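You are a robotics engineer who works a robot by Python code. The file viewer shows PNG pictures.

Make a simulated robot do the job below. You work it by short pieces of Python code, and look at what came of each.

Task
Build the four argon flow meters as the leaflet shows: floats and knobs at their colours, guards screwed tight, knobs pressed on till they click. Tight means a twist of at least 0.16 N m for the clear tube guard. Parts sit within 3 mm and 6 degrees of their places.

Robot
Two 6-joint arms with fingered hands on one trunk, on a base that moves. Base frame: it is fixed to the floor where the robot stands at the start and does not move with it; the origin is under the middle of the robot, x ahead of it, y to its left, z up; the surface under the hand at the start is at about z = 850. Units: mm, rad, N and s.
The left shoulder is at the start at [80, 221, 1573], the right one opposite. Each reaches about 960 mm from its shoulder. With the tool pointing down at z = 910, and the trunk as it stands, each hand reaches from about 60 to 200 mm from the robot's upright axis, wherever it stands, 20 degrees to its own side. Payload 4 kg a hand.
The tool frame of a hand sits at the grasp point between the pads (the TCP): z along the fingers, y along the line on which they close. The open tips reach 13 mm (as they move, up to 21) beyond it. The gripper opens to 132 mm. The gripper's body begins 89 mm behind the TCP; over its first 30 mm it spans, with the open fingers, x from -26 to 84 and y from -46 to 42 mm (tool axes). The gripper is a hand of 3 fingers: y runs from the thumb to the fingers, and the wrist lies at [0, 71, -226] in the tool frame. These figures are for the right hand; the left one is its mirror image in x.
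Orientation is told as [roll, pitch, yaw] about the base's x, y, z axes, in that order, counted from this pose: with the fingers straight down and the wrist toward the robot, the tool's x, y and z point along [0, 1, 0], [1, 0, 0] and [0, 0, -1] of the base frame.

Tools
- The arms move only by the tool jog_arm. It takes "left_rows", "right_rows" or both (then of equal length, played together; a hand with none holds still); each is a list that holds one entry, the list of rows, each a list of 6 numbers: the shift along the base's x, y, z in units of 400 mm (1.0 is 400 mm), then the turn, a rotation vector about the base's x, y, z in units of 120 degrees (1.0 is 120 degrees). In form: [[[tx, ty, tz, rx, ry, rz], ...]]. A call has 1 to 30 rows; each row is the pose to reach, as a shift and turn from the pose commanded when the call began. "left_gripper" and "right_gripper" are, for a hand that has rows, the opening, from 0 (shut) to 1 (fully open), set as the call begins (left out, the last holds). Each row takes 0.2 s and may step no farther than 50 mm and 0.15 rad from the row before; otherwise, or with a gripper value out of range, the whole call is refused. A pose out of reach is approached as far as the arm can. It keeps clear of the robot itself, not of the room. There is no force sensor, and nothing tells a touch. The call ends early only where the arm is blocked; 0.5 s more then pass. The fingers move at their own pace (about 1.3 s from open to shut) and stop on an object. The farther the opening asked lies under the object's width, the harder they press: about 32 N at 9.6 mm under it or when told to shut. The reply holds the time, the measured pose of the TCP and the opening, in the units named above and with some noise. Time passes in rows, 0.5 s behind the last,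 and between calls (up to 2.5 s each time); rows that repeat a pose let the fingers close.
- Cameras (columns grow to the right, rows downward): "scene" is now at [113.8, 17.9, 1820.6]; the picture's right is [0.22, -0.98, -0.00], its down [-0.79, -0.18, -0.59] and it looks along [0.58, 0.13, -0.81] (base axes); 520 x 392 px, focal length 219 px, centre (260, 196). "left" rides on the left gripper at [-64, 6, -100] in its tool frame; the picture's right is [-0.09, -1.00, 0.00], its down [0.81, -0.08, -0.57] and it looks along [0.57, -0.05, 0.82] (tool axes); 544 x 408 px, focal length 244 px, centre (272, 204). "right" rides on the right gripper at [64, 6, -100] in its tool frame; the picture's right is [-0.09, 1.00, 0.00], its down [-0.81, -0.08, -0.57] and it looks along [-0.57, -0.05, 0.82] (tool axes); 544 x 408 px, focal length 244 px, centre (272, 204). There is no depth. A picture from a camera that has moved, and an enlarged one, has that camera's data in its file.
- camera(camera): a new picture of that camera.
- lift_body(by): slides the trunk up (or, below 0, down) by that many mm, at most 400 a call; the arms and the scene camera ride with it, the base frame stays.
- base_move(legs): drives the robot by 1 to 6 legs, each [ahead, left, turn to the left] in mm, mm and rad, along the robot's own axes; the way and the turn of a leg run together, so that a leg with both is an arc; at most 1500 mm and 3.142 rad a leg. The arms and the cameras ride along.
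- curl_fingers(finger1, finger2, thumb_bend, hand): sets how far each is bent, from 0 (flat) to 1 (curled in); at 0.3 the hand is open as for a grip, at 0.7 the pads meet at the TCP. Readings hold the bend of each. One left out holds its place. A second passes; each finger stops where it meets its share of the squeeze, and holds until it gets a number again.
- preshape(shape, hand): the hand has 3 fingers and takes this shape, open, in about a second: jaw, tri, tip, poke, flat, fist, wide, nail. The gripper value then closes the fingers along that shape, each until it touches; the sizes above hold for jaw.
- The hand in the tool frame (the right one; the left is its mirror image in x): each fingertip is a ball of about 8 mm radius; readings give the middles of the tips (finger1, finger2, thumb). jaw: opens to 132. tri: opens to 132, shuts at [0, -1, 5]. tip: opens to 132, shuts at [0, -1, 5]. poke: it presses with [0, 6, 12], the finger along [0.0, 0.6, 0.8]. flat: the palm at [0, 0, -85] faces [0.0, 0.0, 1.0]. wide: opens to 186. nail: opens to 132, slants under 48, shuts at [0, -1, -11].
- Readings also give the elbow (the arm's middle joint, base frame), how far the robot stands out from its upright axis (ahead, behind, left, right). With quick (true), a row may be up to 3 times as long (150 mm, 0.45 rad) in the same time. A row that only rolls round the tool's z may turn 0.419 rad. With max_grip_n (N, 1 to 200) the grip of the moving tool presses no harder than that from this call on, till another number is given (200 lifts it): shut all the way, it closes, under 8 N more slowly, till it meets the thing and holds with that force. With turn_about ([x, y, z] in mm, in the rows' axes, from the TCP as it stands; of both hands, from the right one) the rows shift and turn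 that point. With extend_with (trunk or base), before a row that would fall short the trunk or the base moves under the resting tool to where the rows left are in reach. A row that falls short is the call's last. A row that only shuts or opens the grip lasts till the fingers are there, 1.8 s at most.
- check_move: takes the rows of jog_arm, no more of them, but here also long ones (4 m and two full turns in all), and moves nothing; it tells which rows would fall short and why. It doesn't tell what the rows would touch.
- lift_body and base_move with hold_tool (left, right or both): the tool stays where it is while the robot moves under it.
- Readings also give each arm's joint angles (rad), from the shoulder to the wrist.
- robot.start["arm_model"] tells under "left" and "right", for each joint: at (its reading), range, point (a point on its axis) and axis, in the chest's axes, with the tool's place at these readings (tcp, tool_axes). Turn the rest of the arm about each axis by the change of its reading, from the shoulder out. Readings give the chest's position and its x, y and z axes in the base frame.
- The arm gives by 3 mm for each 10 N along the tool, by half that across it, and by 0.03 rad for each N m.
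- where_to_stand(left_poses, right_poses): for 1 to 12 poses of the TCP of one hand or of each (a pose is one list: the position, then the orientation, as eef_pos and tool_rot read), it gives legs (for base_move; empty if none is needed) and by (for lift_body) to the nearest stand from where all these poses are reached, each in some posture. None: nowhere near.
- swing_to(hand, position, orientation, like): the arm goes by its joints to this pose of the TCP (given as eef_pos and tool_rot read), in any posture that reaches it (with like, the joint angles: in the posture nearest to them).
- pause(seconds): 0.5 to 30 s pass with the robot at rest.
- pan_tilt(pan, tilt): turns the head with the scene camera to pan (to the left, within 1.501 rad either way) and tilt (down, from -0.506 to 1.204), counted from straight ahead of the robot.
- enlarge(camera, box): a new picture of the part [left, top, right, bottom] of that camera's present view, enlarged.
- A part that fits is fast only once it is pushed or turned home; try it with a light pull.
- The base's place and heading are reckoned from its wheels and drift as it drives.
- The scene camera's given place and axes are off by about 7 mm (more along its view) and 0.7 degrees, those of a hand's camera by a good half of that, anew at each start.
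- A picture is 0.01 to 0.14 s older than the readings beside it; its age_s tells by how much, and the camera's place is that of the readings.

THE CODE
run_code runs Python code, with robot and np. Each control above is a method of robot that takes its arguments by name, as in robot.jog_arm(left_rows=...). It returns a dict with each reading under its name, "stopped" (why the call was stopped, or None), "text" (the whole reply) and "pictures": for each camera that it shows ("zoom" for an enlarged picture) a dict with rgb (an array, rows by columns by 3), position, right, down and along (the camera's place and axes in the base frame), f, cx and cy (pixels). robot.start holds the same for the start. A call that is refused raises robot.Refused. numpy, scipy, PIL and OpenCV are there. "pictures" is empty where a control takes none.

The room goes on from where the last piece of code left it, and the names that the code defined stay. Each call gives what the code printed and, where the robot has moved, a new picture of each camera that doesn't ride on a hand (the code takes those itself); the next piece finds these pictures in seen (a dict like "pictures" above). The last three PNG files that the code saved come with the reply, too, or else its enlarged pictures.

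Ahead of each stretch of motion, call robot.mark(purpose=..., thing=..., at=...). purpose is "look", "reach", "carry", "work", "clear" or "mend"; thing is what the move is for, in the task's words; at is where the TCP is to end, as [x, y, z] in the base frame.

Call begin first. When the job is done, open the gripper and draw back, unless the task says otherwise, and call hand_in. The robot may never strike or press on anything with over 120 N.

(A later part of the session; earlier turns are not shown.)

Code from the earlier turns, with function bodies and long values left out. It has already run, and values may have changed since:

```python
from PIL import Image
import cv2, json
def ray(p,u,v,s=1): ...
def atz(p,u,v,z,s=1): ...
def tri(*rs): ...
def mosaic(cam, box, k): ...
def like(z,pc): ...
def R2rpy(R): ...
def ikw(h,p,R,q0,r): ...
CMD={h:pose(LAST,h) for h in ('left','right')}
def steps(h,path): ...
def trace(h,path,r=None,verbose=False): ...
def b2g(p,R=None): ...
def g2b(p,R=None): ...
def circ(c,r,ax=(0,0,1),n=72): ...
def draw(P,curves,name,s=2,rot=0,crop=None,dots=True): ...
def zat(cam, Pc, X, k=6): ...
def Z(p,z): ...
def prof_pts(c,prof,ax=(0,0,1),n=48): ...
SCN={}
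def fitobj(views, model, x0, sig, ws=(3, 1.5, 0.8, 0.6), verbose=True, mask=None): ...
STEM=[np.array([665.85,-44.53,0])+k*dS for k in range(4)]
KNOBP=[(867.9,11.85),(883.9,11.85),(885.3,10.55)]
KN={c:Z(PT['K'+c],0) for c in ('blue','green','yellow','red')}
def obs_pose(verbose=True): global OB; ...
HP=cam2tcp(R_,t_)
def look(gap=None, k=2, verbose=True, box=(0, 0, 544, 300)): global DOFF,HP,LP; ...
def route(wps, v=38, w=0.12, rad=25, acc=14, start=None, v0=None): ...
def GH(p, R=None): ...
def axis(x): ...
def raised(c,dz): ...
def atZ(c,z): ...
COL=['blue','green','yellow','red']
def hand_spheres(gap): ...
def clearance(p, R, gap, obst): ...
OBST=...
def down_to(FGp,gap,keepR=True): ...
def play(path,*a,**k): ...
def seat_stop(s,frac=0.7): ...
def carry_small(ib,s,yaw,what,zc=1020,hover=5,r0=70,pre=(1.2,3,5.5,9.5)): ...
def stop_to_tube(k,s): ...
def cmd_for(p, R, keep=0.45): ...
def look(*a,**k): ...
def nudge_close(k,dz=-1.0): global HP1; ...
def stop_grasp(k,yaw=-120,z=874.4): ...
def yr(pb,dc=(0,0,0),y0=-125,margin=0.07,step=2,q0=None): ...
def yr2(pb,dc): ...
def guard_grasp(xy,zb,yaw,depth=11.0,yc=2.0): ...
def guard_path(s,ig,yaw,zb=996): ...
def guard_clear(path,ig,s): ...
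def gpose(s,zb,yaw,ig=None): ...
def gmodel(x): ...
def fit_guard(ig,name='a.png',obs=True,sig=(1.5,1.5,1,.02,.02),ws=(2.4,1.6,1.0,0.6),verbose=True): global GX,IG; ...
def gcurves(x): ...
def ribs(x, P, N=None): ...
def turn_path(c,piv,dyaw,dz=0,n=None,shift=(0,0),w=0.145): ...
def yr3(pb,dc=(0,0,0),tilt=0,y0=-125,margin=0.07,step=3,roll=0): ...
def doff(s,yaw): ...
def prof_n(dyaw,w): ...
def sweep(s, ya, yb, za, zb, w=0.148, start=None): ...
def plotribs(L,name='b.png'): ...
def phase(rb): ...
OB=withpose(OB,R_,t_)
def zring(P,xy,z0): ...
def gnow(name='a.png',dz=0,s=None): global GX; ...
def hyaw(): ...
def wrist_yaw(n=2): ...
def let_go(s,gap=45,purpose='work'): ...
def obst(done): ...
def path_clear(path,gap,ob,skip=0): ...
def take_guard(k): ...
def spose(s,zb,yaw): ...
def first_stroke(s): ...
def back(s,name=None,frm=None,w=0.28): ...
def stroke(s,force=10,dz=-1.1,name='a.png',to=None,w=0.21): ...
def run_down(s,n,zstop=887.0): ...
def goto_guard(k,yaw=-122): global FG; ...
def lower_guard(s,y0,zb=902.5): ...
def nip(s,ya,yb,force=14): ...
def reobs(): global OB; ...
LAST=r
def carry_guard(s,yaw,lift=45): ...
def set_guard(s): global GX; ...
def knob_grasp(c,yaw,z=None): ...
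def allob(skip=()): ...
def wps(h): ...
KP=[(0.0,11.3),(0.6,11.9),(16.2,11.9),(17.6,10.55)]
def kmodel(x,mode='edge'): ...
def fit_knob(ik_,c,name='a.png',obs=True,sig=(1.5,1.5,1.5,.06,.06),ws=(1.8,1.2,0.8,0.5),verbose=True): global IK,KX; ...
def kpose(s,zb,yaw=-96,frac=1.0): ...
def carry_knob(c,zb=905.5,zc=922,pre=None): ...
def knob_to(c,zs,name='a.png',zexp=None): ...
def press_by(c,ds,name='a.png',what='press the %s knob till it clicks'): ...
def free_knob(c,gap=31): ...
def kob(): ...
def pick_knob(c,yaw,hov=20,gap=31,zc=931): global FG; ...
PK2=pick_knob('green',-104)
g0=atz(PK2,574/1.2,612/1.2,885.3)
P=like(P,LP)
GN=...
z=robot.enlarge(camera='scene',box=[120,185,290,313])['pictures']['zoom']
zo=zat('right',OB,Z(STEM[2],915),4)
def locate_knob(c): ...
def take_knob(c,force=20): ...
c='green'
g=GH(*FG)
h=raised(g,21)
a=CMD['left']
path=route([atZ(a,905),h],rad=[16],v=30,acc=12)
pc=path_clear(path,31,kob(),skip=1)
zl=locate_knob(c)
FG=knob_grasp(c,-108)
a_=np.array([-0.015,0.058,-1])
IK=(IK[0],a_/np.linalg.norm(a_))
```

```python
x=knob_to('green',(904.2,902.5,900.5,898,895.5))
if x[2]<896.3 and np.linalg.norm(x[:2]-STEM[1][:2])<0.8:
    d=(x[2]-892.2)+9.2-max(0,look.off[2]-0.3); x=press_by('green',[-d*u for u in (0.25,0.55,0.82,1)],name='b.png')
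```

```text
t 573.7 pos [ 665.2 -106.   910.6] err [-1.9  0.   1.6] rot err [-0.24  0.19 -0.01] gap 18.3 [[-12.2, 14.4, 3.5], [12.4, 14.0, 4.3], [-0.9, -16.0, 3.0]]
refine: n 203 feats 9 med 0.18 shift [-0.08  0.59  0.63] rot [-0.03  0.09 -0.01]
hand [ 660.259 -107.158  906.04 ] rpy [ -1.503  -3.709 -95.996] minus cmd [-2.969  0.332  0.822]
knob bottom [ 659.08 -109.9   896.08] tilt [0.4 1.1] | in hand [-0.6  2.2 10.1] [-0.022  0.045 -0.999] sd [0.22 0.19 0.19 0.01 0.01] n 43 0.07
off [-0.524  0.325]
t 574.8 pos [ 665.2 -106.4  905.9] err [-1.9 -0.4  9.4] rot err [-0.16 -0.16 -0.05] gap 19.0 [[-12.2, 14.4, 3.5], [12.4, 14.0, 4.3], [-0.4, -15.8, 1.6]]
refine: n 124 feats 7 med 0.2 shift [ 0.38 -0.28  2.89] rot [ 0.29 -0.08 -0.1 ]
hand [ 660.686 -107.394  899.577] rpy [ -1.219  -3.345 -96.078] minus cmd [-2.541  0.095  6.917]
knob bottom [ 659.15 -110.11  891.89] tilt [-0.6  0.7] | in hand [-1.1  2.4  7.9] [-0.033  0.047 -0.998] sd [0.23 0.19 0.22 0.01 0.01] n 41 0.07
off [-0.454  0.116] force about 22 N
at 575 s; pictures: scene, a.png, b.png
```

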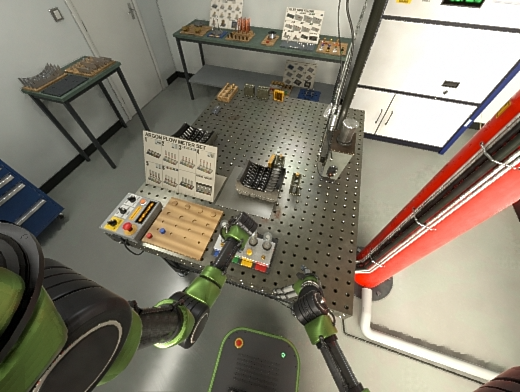

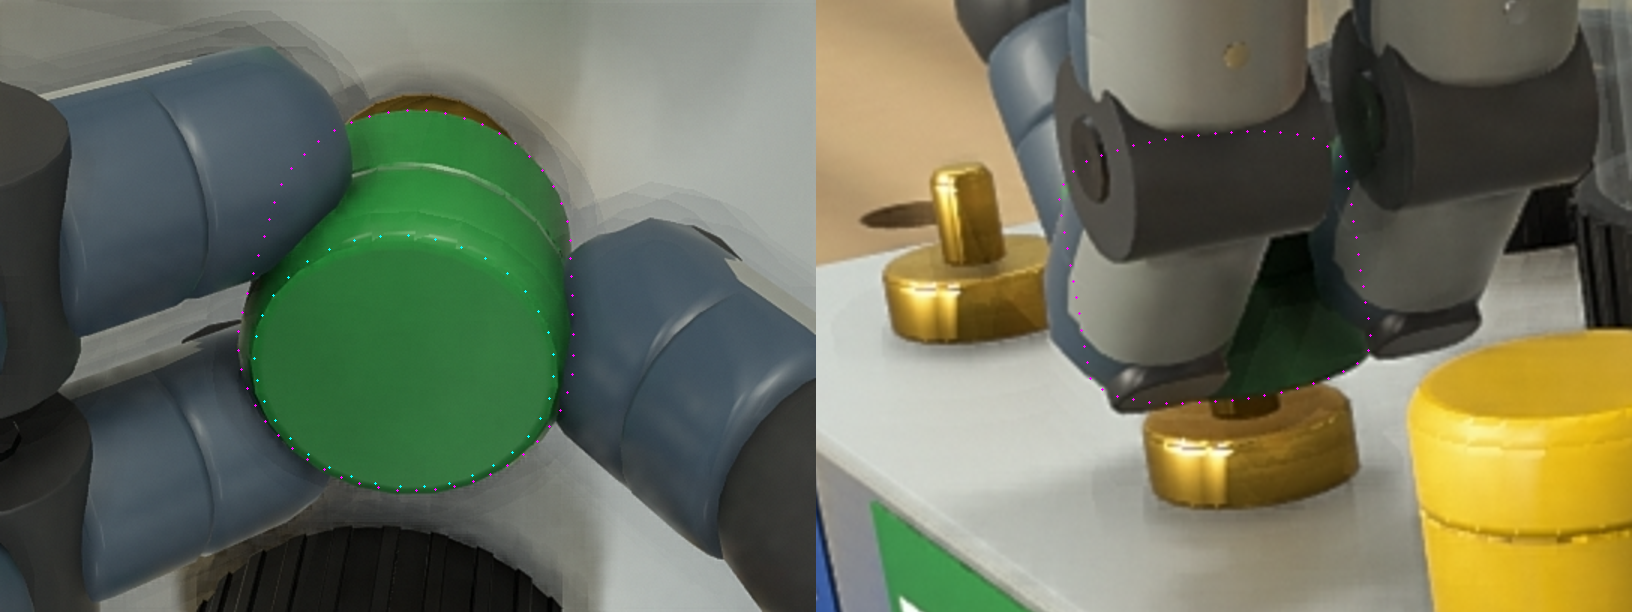

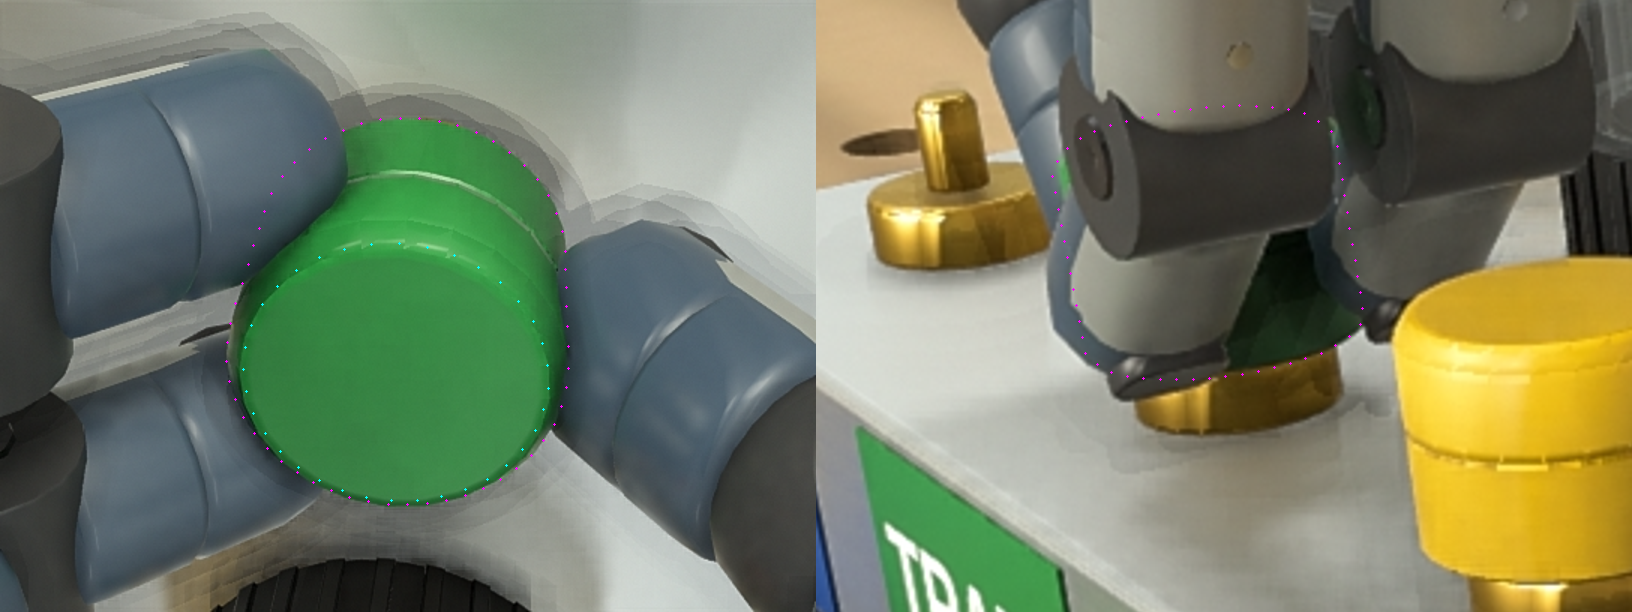

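```python
x=press_by('green',(3,6.8,9.4,11.0),name='b.png',what='light pull on the %s knob')
if x[2]<892.8: x=free_knob('green')
```

```text
t 576.0 pos [ 664.8 -106.6  906.4] err [-2.3 -0.6 -1.1] rot err [-0.18  0.19 -0.18] gap 18.2 [[-12.5, 15.0, 5.0], [12.4, 14.0, 4.3], [-0.3, -15.5, 2.9]]
refine: n 180 feats 8 med 0.18 shift [ 0.92  0.44 -0.37] rot [-0.    0.15 -0.07]
hand [ 660.383 -107.587  902.176] rpy [ -1.538  -3.717 -96.062] minus cmd [-2.844 -0.098 -1.484]
knob bottom [ 659.32 -110.34  892.28] tilt [-0.8  0.1] | in hand [-0.5  2.2 10.1] [-0.041  0.064 -0.997] sd [0.2  0.21 0.2  0.01 0.02] n 42 0.09
off [-0.284 -0.105] force about -6 N
hand sprang up 2.46 mm -> pull 8.2 N
knob bottom [ 659.39 -110.36  892.19] tilt [-0.9  0.2] | in hand [-1.1  3.3 12.7] [-0.041  0.063 -0.997] sd [0.14 0.13 0.14 0.01 0.01] n 59 0.07
off [-0.208 -0.135]
at 577 s; pictures: scene, b.png, a.png
```

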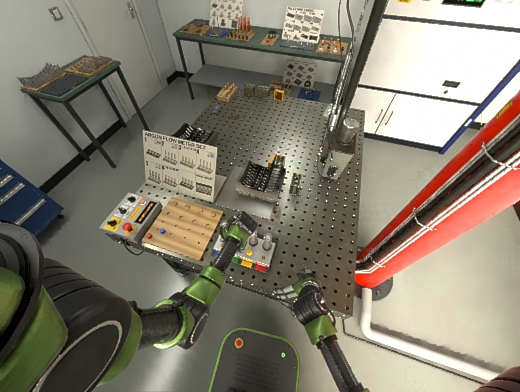

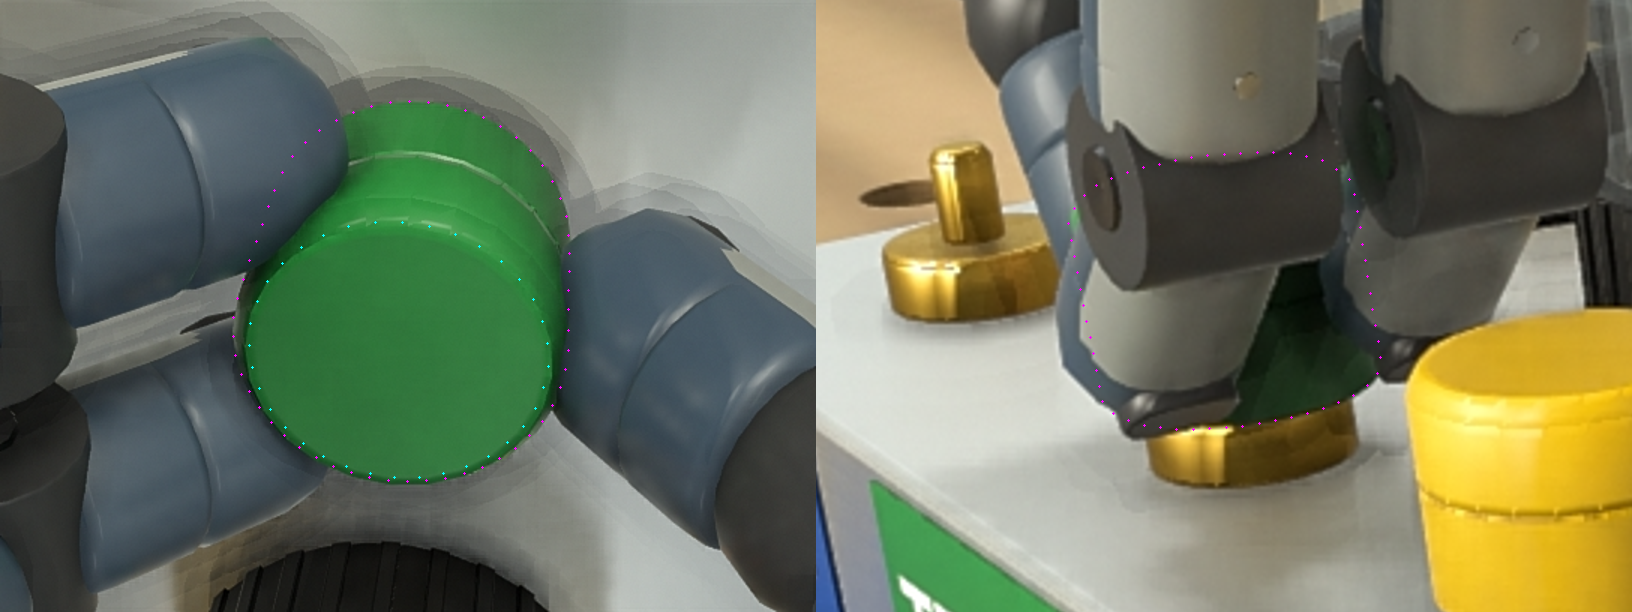

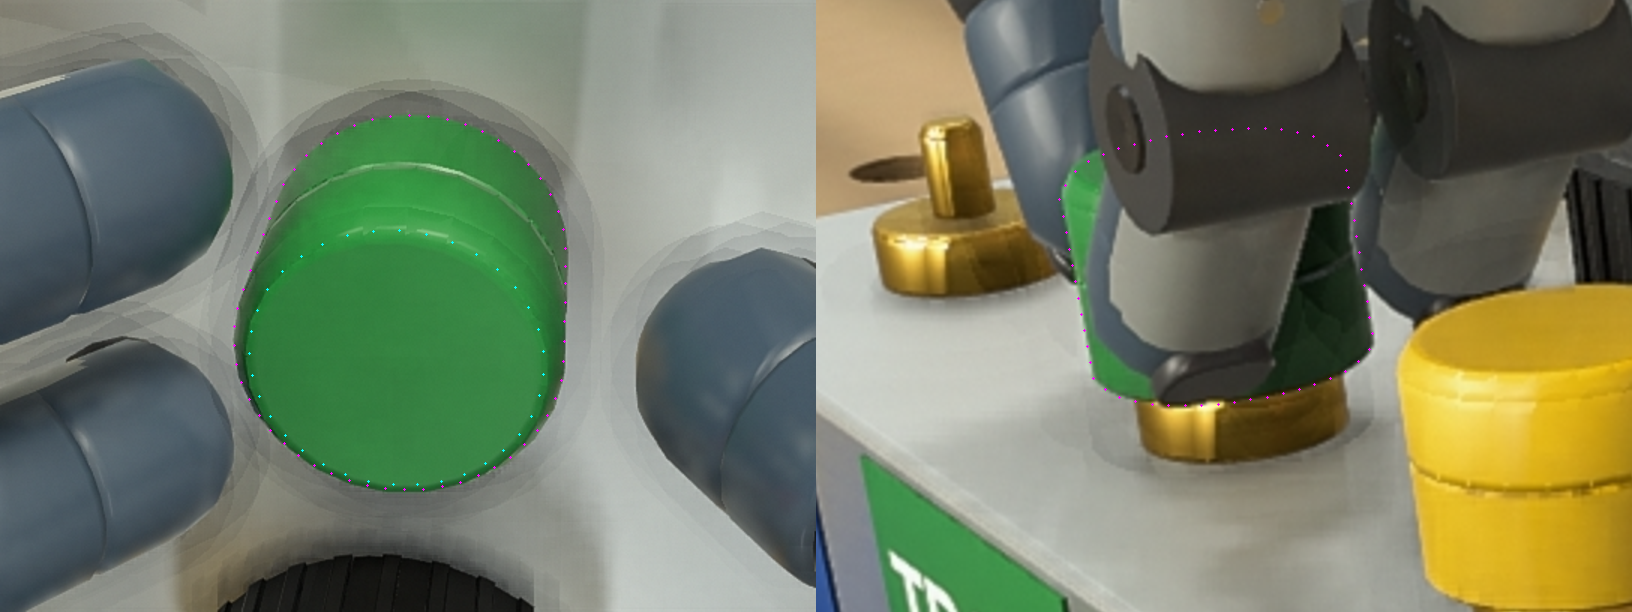

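```python
def addseat(s,x): SCN['collk%d'%s]=('hull',prof_pts(x[:3],KP,axis(x)),'edge')
addseat(1,np.array([659.45,-110.3,892.2,-0.005,0])); addseat(2,np.array([653.1,-176.0,892.35,0,0]))
def scene_knobs():
    z=robot.enlarge(camera='scene',box=[128,200,215,265.6])['pictures']['zoom']; I=np.asarray(z['rgb']).astype(float); out={}
    for c,m in (('blue',(I[...,2]>I[...,0]+45)&(I[...,2]>I[...,1]+25)),('red',(I[...,0]>I[...,1]*2.0+15)&(I[...,0]>I[...,2]*1.8))):
        n,lab,st,cen=cv2.connectedComponentsWithStats(m.astype(np.uint8))
        out[c]=[b2g(atz(z,*(cen[i]+0.5),882)).round(0)[:2] for i in range(1,n) if st[i,4]>500]
    return out
sk=scene_knobs(); print(sk,KN['blue'],KN['red'])
assert min(np.linalg.norm(p-KN['blue'][:2]) for p in sk['blue'])<18
def pick_knob(c,yaw,hov=23,gap=31,zc=937):
    global FG
    FG=knob_grasp(c,yaw); g=GH(*FG); h=raised(g,hov); a=CMD['left']
    w1=atZ(a,zc); w1=(w1[0]+np.array([-1.5,0,0]),w1[1]); d=(w1[0]-h[0])[:2]; d/=np.linalg.norm(d)
    w2=(np.array([*(h[0][:2]+d*12),h[0][2]+20]),h[1])
    path=route([w1,w2,h],rad=[11,30],v=42,w=0.14,acc=12,v0=9); pc=path_clear(path,gap,kob(),skip=1); print(len(path),trace('left',path),pc,steps('left',path))
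    assert pc[1]>2.5
    robot.mark(purpose='reach',thing='%s knob'%c,at=g[0].tolist())
    play(path,grip=gap); look(); zl=locate_knob(c); FG=knob_grasp(c,yaw); print('hover error',HP[0]-FG[0]-[0,0,hov])
    P,_=mosaic('left',[0,0,544,408],2); P=like(P,LP); draw(P,[circ(Z(KN[c],885.3),10.55)],'b.png',1.2); return P
PK3=pick_knob('blue',-98)
if locate_knob.ok: print(take_knob('blue'))
```

```text
{'blue': [array([669., 277.])], 'red': [array([659., 445.]), array([633., 325.])]} [674.601 261.245   0.   ] [638.117 310.982   0.   ]
13 (np.float64(0.38), array([ 0.606,  0.353,  0.994, -0.63 , -0.937, -2.038])) ('st1', 5.8, array([ 660., -107.,  920.])) (np.float64(41.7367085169509), 0.008709752653507865)
t 581.1 pos [679.9 265.3 910. ] err [-0.5 -0.8  4.1] rot err [ 0.02  0.17 -0.18] gap 30.6 [[-12.3, 23.9, 6.5], [12.2, 23.1, 4.7], [0.1, -24.0, 4.1]]
refine: n 151 feats 5 med 0.08 shift [0.36 1.65 0.75] rot [-0.03  0.08 -0.26]
hand [675.693 265.493 904.545] rpy [ -0.102  -0.077 -98.339] minus cmd [-2.121  0.947  2.445]
fit [674.62 261.02  -0.1 ] sd [0.11 0.15 0.07] n 28 med 0.08
knob off [ 0.017 -0.221] seen True
hover error [0.162 1.568 2.145]
t 582.5 pos [678.6 265.  883.4] err [-1.7 -0.3  1.4] rot err [ 0.02  0.17 -0.18] gap 30.6 [[-12.3, 23.9, 6.5], [12.2, 23.1, 4.7], [0.1, -24.0, 4.1]]
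refine: n 111 feats 4 med 0.08 shift [ 0.44  1.42 -0.21] rot [ 0.01  0.08 -0.23]
hand [674.854 264.241 878.54 ] rpy [ -0.16   -0.019 -98.323] minus cmd [-2.897  0.523  0.405]
grasp error [-0.677  0.317 -0.86 ] tool [-0.713 -0.216  0.862]
fit [674.69 261.26  -0.1 ] sd [0.11 0.13 0.06] n 32 med 0.09
knob off [0.072 0.239] seen True
error before closing [-0.75   0.031  0.862]
t 583.8 pos [678.8 265.2 883.2] err [-1.5 -0.1  1.2] rot err [ 0.02  0.17 -0.18] gap 16.3 [[-11.6, 14.6, 5.6], [11.9, 16.1, 5.2], [-0.5, -15.7, 2.9]]
refine: n 84 feats 4 med 0.07 shift [ 0.56  1.67 -0.2 ] rot [-0.07  0.13 -0.22]
hand [674.963 264.459 878.417] rpy [ -0.18   -0.105 -98.307] minus cmd [-2.787  0.74   0.282]
knob bottom [674.55 261.58 868.53] tilt [-0.8 -3. ] | in hand [0.  2.9 9.9] [-0.01   0.055 -0.998] sd [0.31 0.21 0.39 0.02 0.02] n 36 0.09
True
at 584 s; pictures: scene, b.png, a.png
```

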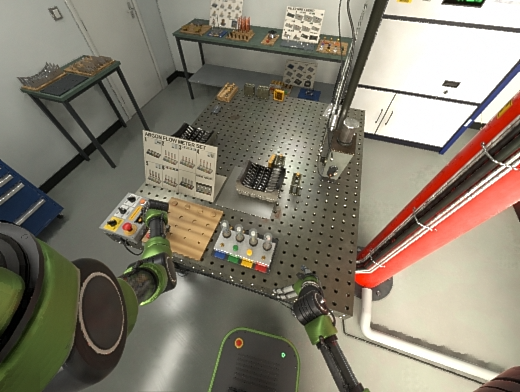

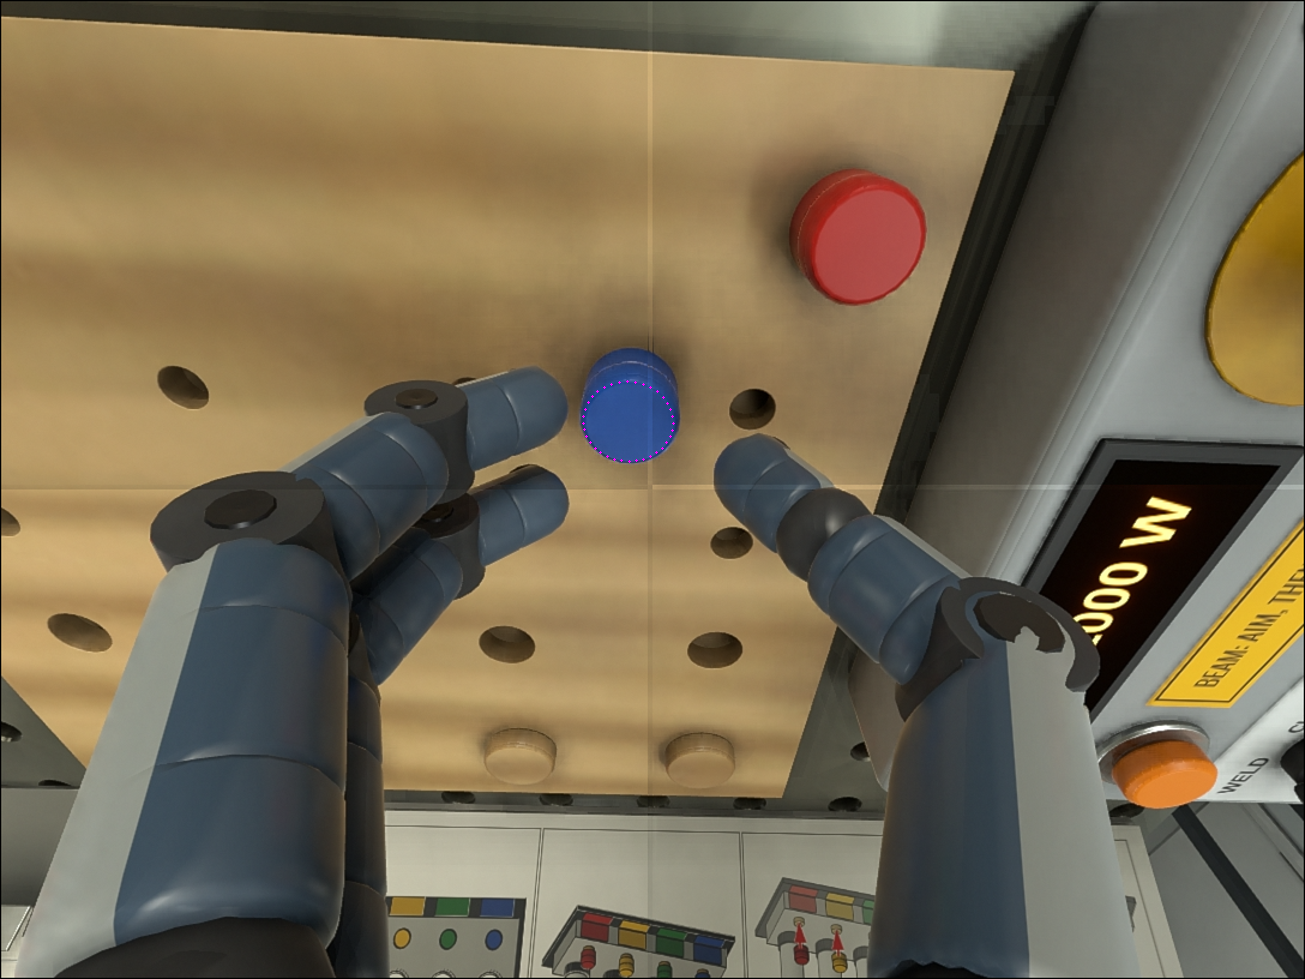

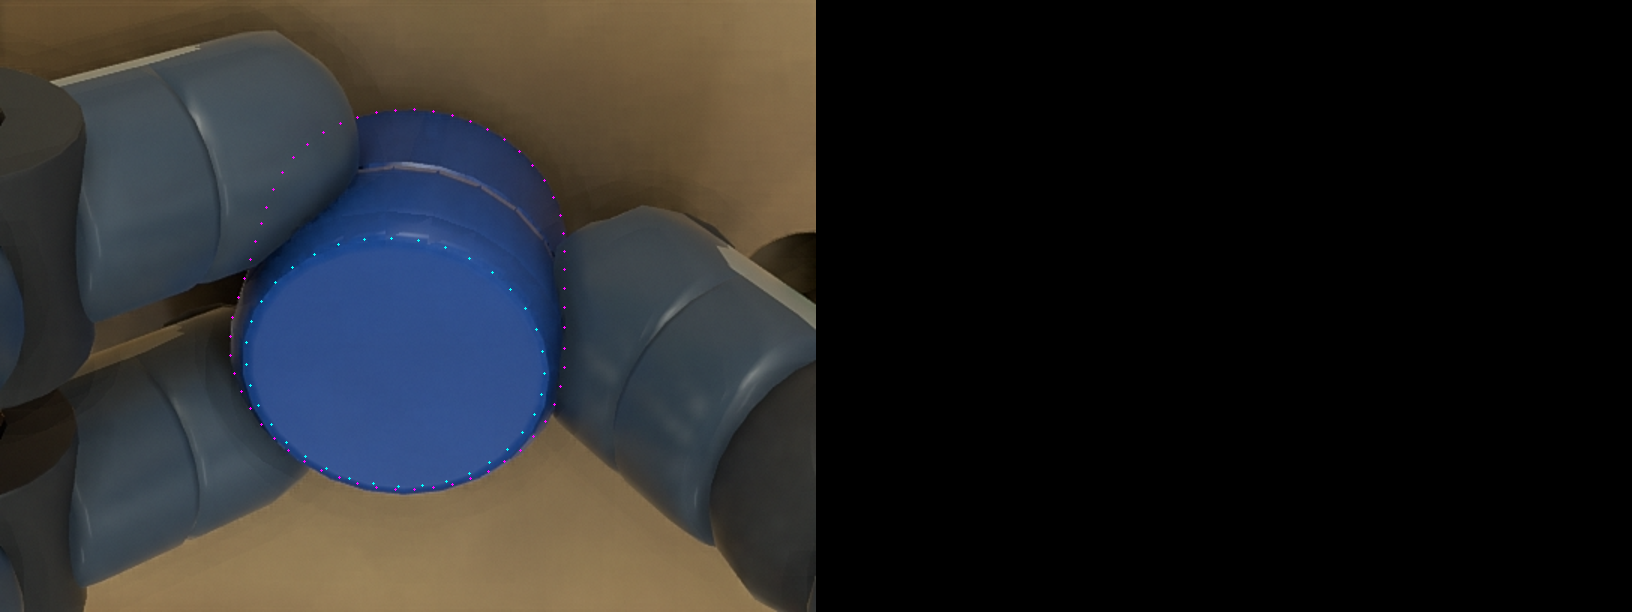

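```python
P,_=mosaic('left',[0,0,544,408],2); PK4=like(P,LP)
x=carry_knob('blue')
if fitobj.n>30 and fitobj.med<0.2 and np.linalg.norm(x[:2]-STEM[0][:2])<2.5 and np.abs(x[3:5]).max()<0.05:
    x=knob_to('blue',(904.2,902.5,900.5,898,895.5),name='b.png')
```

```text
11 (np.float64(0.52), array([-0.039,  0.064,  1.433, -0.646, -1.484, -1.583])) ('g0', 17.3, array([666., -41., 915.])) (np.float64(43.39037565489225), 0.012707687115626752)
[[677. 677. 676. 674. 672. 670. 668. 665. 665. 667. 668.]
 [261. 260. 237. 194. 150. 107.  64.  20. -17. -38. -44.]
 [874. 895. 920. 921. 920. 920. 919. 918. 915. 909. 905.]]
t 586.9 pos [672.1 -38.9 918.3] err [-0.1  0.3 -0.4] rot err [-0.01  0.    0.09] gap 16.1 [[-11.6, 14.6, 5.6], [11.9, 16.1, 5.2], [-0.5, -15.7, 2.9]]
refine: n 188 feats 9 med 0.12 shift [0.99 1.5  0.11] rot [0.01 0.04 0.02]
hand [666.465 -40.368 914.913] rpy [ -0.629  -3.169 -96.013] minus cmd [-2.102  0.356 -0.006]
knob bottom [666.32 -43.69 905.14] tilt [-0.7 -0.9] | in hand [0.3 2.8 9.9] [-0.022  0.073 -0.997] sd [0.23 0.22 0.17 0.01 0.02] n 43 0.11
off [0.465 0.843]
t 588.4 pos [670.9 -39.8 908.8] err [-1.1 -0.3 -0.1] rot err [-0.05  0.3  -0.08] gap 15.8 [[-11.6, 14.6, 5.6], [12.2, 15.2, 5.3], [0.0, -16.8, 2.6]]
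refine: n 125 feats 7 med 0.12 shift [-0.22  0.33 -0.06] rot [-0.04  0.17 -0.09]
hand [665.476 -40.974 905.055] rpy [ -1.505  -4.244 -96.005] minus cmd [-2.857  0.015  0.004]
knob bottom [665.26 -44.15 895.03] tilt [0.7 0.4] | in hand [ 0.4  2.4 10.2] [-0.015  0.066 -0.998] sd [0.24 0.22 0.19 0.01 0.02] n 40 0.11
off [-0.593  0.385]
at 588 s; pictures: scene, a.png, b.png
```

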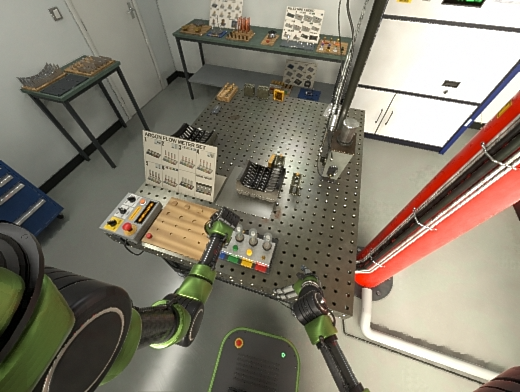

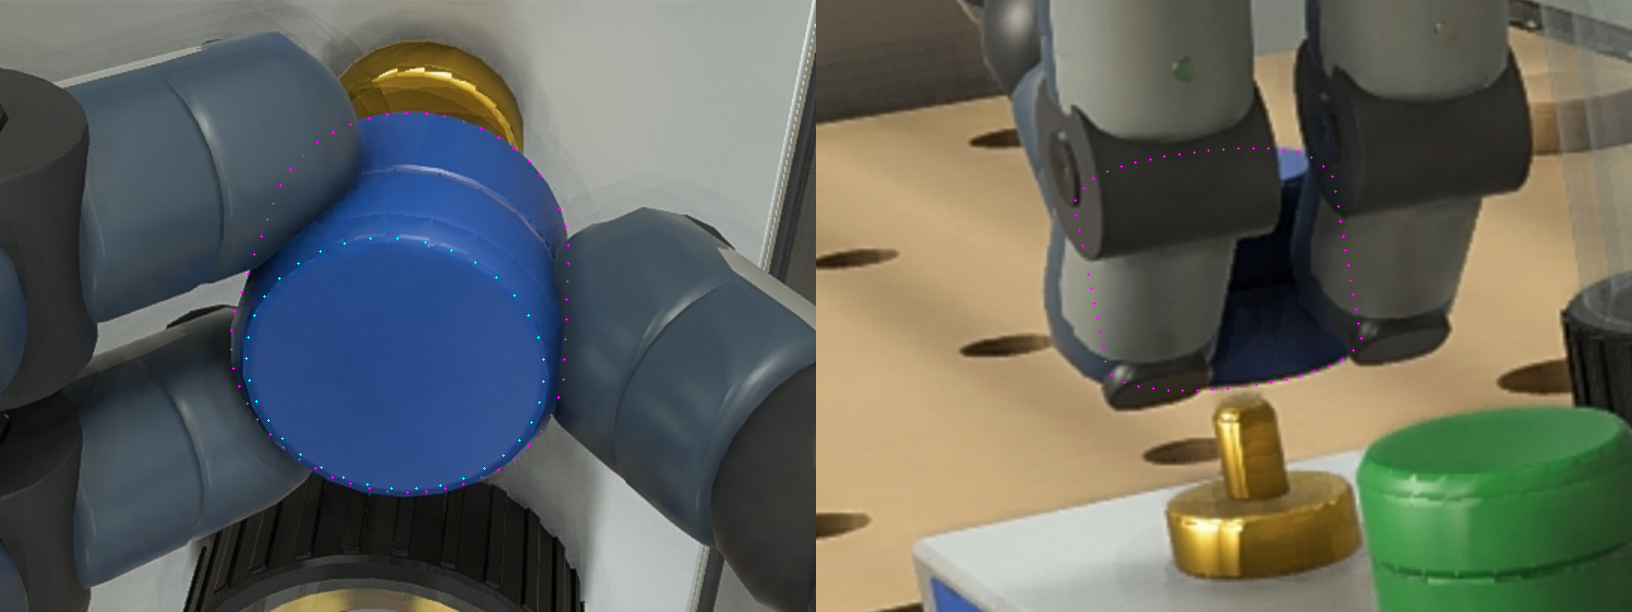

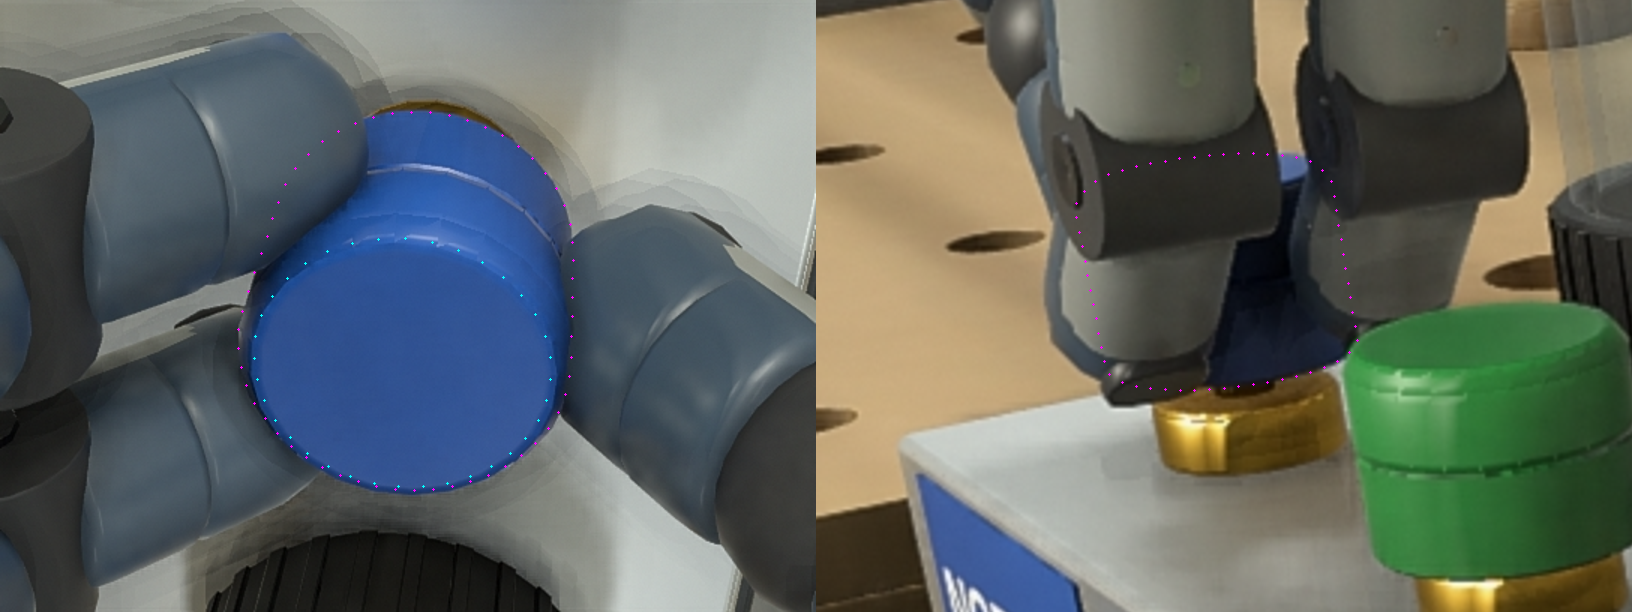

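```python
def finish_knob(c):
    x=KX; d=(x[2]-892.2)+9.2-max(0,look.off[2]-0.3); x=press_by(c,[-d*u for u in (0.25,0.55,0.82,1)],name='c.png')
    if x[2]>892.7: return
    x=press_by(c,(3,6.6,9.1,10.7),name='b.png',what='light pull on the %s knob')
    if x[2]<892.8: x=free_knob(c); addseat(COL.index(c),x)
finish_knob('blue')
```

```text
t 589.6 pos [670.6 -39.8 903.4] err [-1.4 -0.3  6.6] rot err [ 0.09  0.   -0.06] gap 16.3 [[-11.6, 14.6, 5.6], [12.4, 13.8, 5.2], [0.0, -15.3, 3.0]]
refine: n 103 feats 6 med 0.1 shift [ 0.43 -0.35  2.79] rot [ 0.09  0.   -0.01]
hand [666.099 -41.476 899.234] rpy [ -1.272  -4.059 -95.896] minus cmd [-2.233 -0.486  6.216]
knob bottom [665.69 -44.61 892.25] tilt [-0.6 -0.7] | in hand [0.1 2.7 7.2] [-0.031  0.083 -0.996] sd [0.22 0.22 0.2  0.01 0.02] n 42 0.08
off [-0.161 -0.078] force about 20 N
t 590.7 pos [671.  -40.2 905.3] err [-1.  -0.7 -2.2] rot err [-0.06  0.19 -0.07] gap 15.6 [[-11.6, 14.6, 5.6], [11.8, 14.6, 5.0], [0.0, -15.3, 3.0]]
refine: n 103 feats 5 med 0.11 shift [ 0.29  0.3  -0.86] rot [ 0.01  0.13 -0.08]
hand [665.743 -41.236 901.578] rpy [ -1.42   -4.185 -96.034] minus cmd [-2.589 -0.247 -2.14 ]
knob bottom [665.63 -44.3  892.33] tilt [-0.5 -0.9] | in hand [0.4 2.4 9.4] [-0.032  0.089 -0.996] sd [0.21 0.22 0.2  0.01 0.02] n 40 0.1
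off [-0.217  0.226] force about -8 N
hand sprang up 2.59 mm -> pull 8.6 N
knob bottom [665.59 -44.42 892.24] tilt [-0.6 -0.3] | in hand [ 0.7  3.4 12.2] [-0.035  0.079 -0.996] sd [0.18 0.15 0.18 0.01 0.01] n 53 0.09
off [-0.259  0.11 ]
at 592 s; pictures: scene, c.png, b.png, a.png
```

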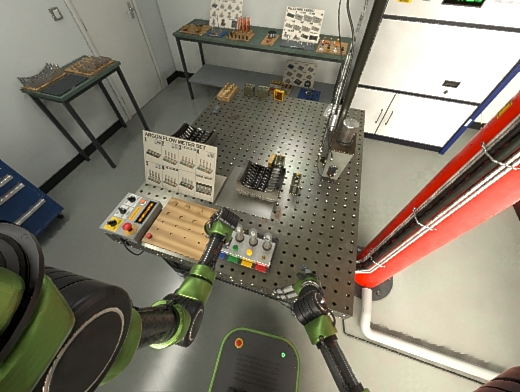

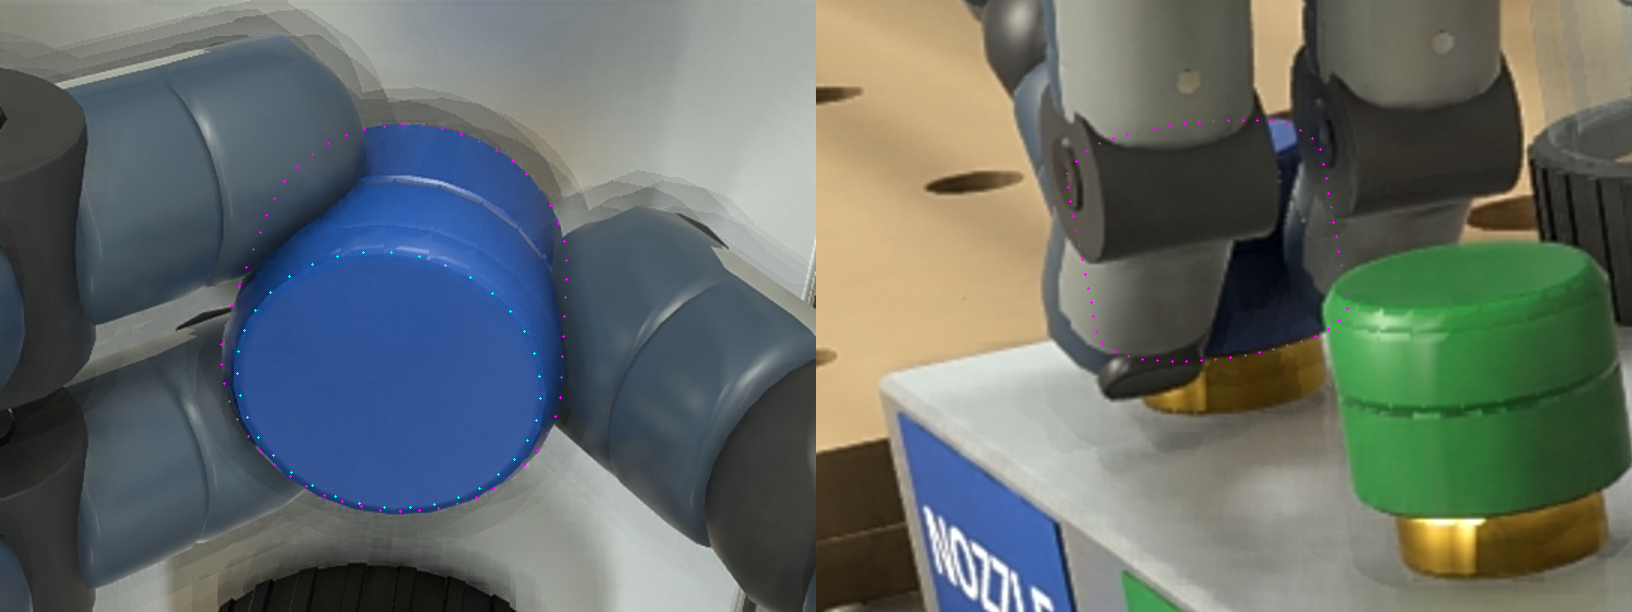

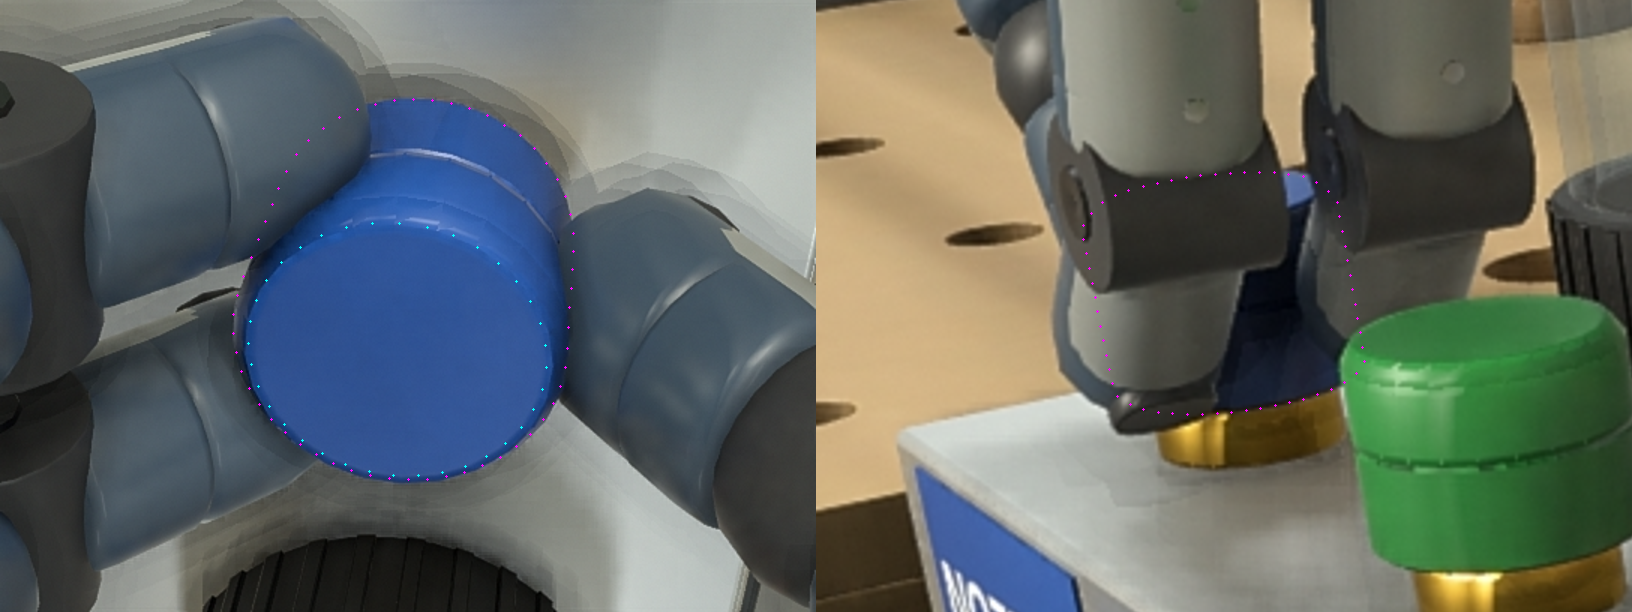

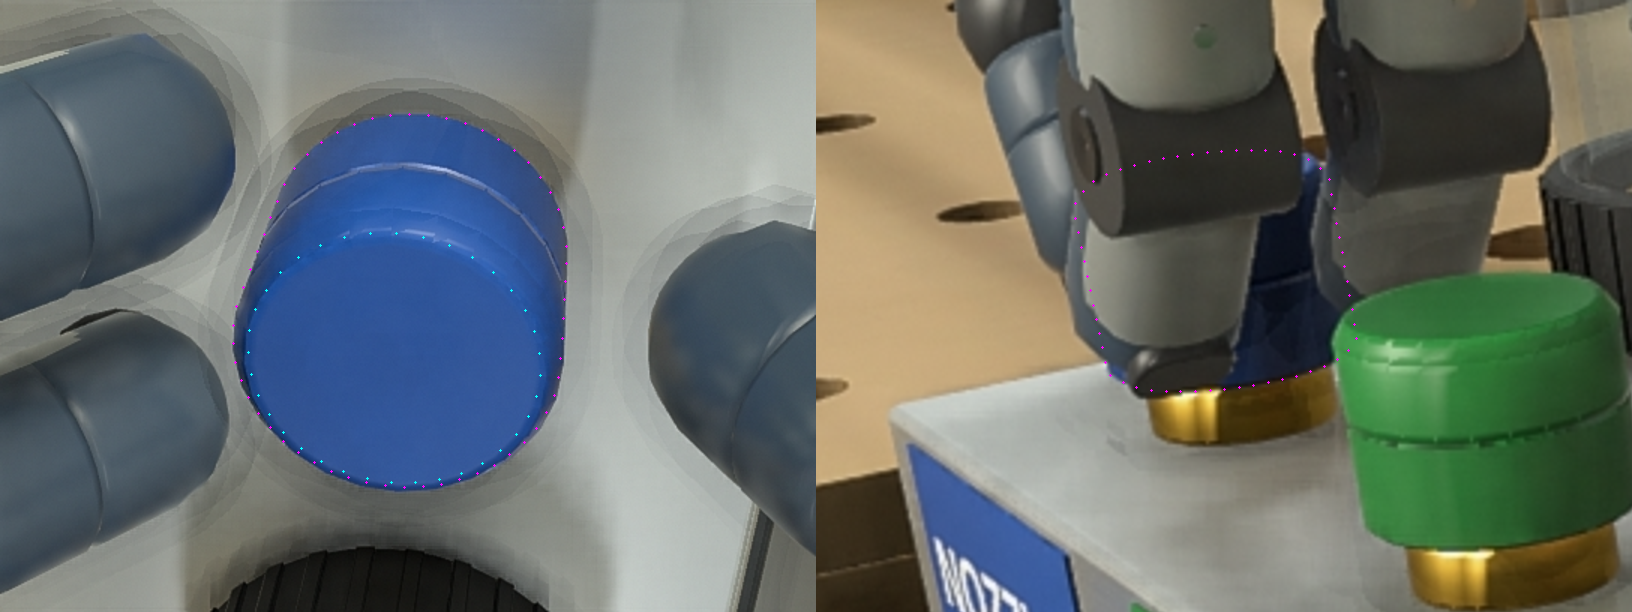

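```python
A=tri(ray(PK2,1226,580,1.2),ray(PK3,1099,440,1.2)); print('bezel corner',A)
for nm,P,pts in (('PK3',PK3,[(1093,8),(985,325),(915,505)]),('PK2',PK2,[(1190,210),(1120,380),(1040,570)])):
    print(nm,'foot',[atz(P,u/1.2,v/1.2,850).round(1) for u,v in pts])
print('board corner',atz(PK3,1014/1.2,72/1.2,867.7))
def boxlines(y0,sl,top):
    xs=np.linspace(600,820,30); f=lambda dy,z:np.stack([xs,y0+sl*(xs-640)+dy,0*xs+z],-1)
    return [(f(0,850),(0,255,255)),(f(0,top-5),(255,0,255)),(f(5,top),(255,255,0))]
im=Image.new('RGB',(1632,1224))
for i,P in enumerate((PK2,PK3,PK4)): im.paste(draw(P,boxlines(349,0,900),None,1.5).crop((816,0,1632,1224)).resize((544,816)),(544*i,0))
im.crop((0,0,1632,816)).save('a.png')
print(scene_knobs())
```

```text
bezel corner (array([677.202, 362.876, 897.83 ]), [0.3, 0.3])
PK3 foot [array([601.3, 362.4, 850. ]), array([668.3, 358. , 850. ]), array([729. , 351.1, 850. ])]
PK2 foot [array([601.9, 363.5, 850. ]), array([645.4, 359.8, 850. ]), array([716.6, 353.2, 850. ])]
board corner [611.182 340.344 867.7  ]
{'blue': [], 'red': [array([659., 445.]), array([633., 325.])]}
at 592 s; pictures: a.png
```

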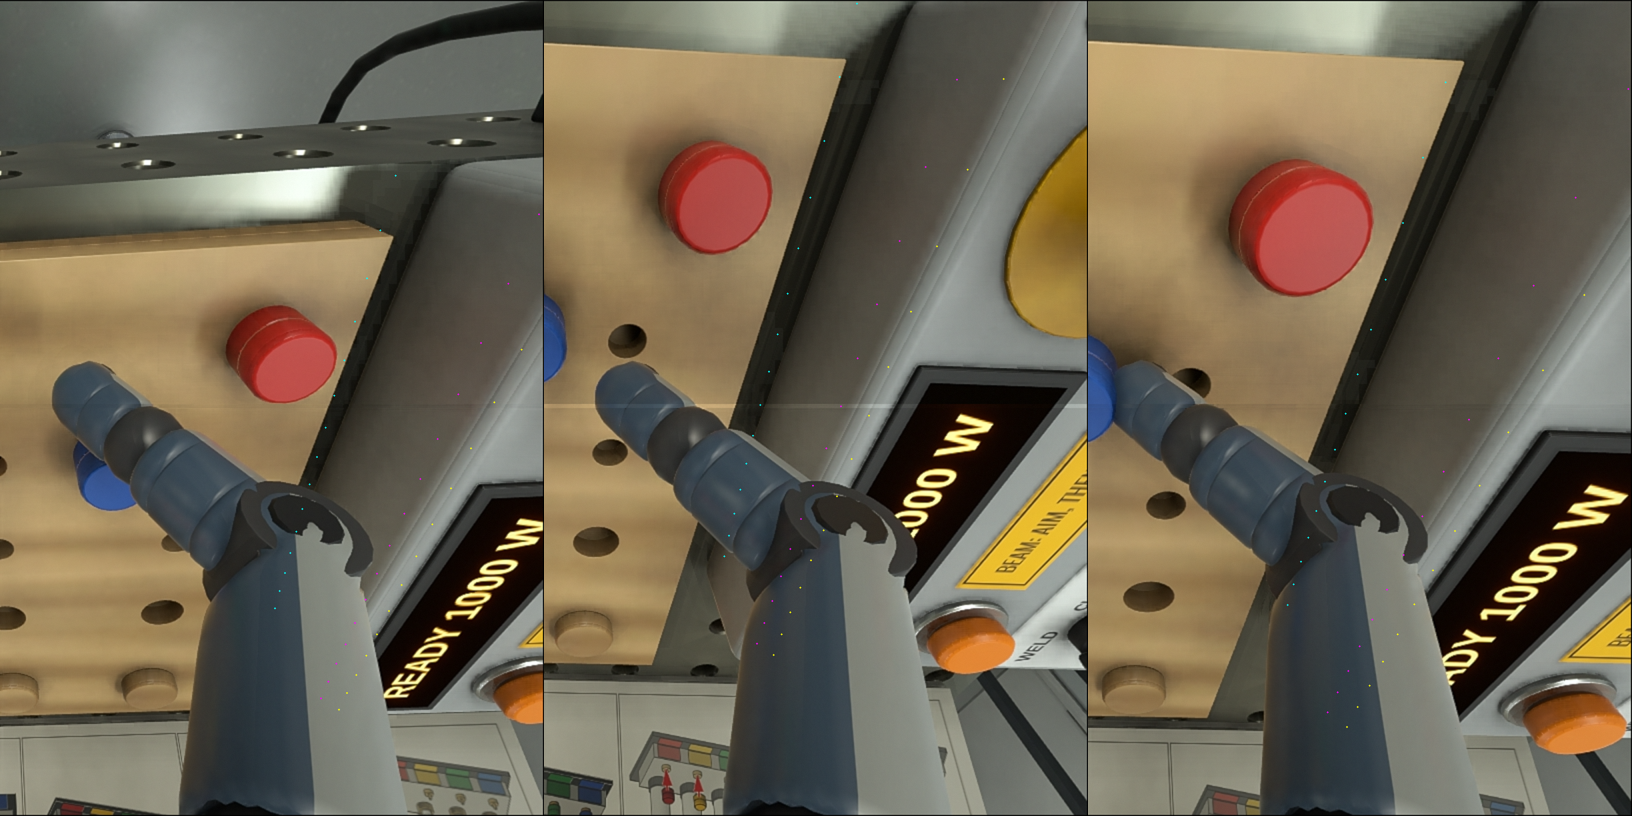

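```python
def boxclear(p,R,gap):
    C,r=hand_spheres(gap); W=p+C@R.T
    dy=(357-0.09*(W[:,0]-640))-W[:,1]+4; dz=W[:,2]-894
    d=np.hypot(np.maximum(dy,0),np.maximum(dz,0))+np.minimum(np.maximum(dy,dz),0)-4-r
    return round(float(d.min()),1),clearance(p,R,gap,{'estop':(np.array([639,397.]),24,942)})[2]['estop'].round(1)
for y in (-55,-62,-70,-95,-120): print(y,boxclear(*knob_grasp('red',y),31),ikw('left',*g2b(*knob_grasp('red',y)),np.array([0.6,0.5,0.8,-0.6,-1.0,-1.6]),LAST))
PK5=pick_knob('red',-62,hov=24)
```

```text
-55 (8.7, np.float64(16.7)) (array([ 0.689,  0.623,  0.466, -0.774, -1.164, -1.299]), True)
-62 (6.0, np.float64(10.9)) (array([ 0.691,  0.562,  0.577, -0.776, -1.122, -1.425]), True)
-70 (3.6, np.float64(4.9)) (array([ 0.696,  0.51 ,  0.669, -0.77 , -1.058, -1.563]), True)
-95 (0.3, np.float64(-2.6)) (array([ 0.727,  0.398,  0.854, -0.652, -0.821, -2.033]), True)
-120 (3.4, np.float64(11.2)) (array([ 0.779,  0.341,  0.941, -0.301, -0.626, -2.686]), True)
13 (np.float64(0.48), array([ 0.689,  0.507,  0.751, -0.741, -1.21 , -1.512])) ('st0', 5.0, array([665., -41., 919.])) (np.float64(40.51309577974863), 0.07032037558654887)
t 596.0 pos [639.3 314.2 908.3] err [-2.5 -1.5  1.4] rot err [-0.05  0.1   0.09] gap 31.6 [[-12.0, 23.9, 5.5], [12.0, 22.9, 5.0], [-0.1, -23.3, 3.8]]
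refine: n 45 feats 2 med 0.08 shift [-1.55  0.73  0.38] rot [ 0.05  0.08 -0.12]
hand [634.675 313.514 903.633] rpy [ -0.103   0.048 -62.068] minus cmd [-4.776 -0.752  0.533]
fit [638.16 310.87  -0.03] sd [0.1  0.1  0.06] n 33 med 0.04
knob off [ 0.038 -0.115] seen True
hover error [-2.514 -0.237  0.233]
at 596 s; pictures: scene, b.png
```

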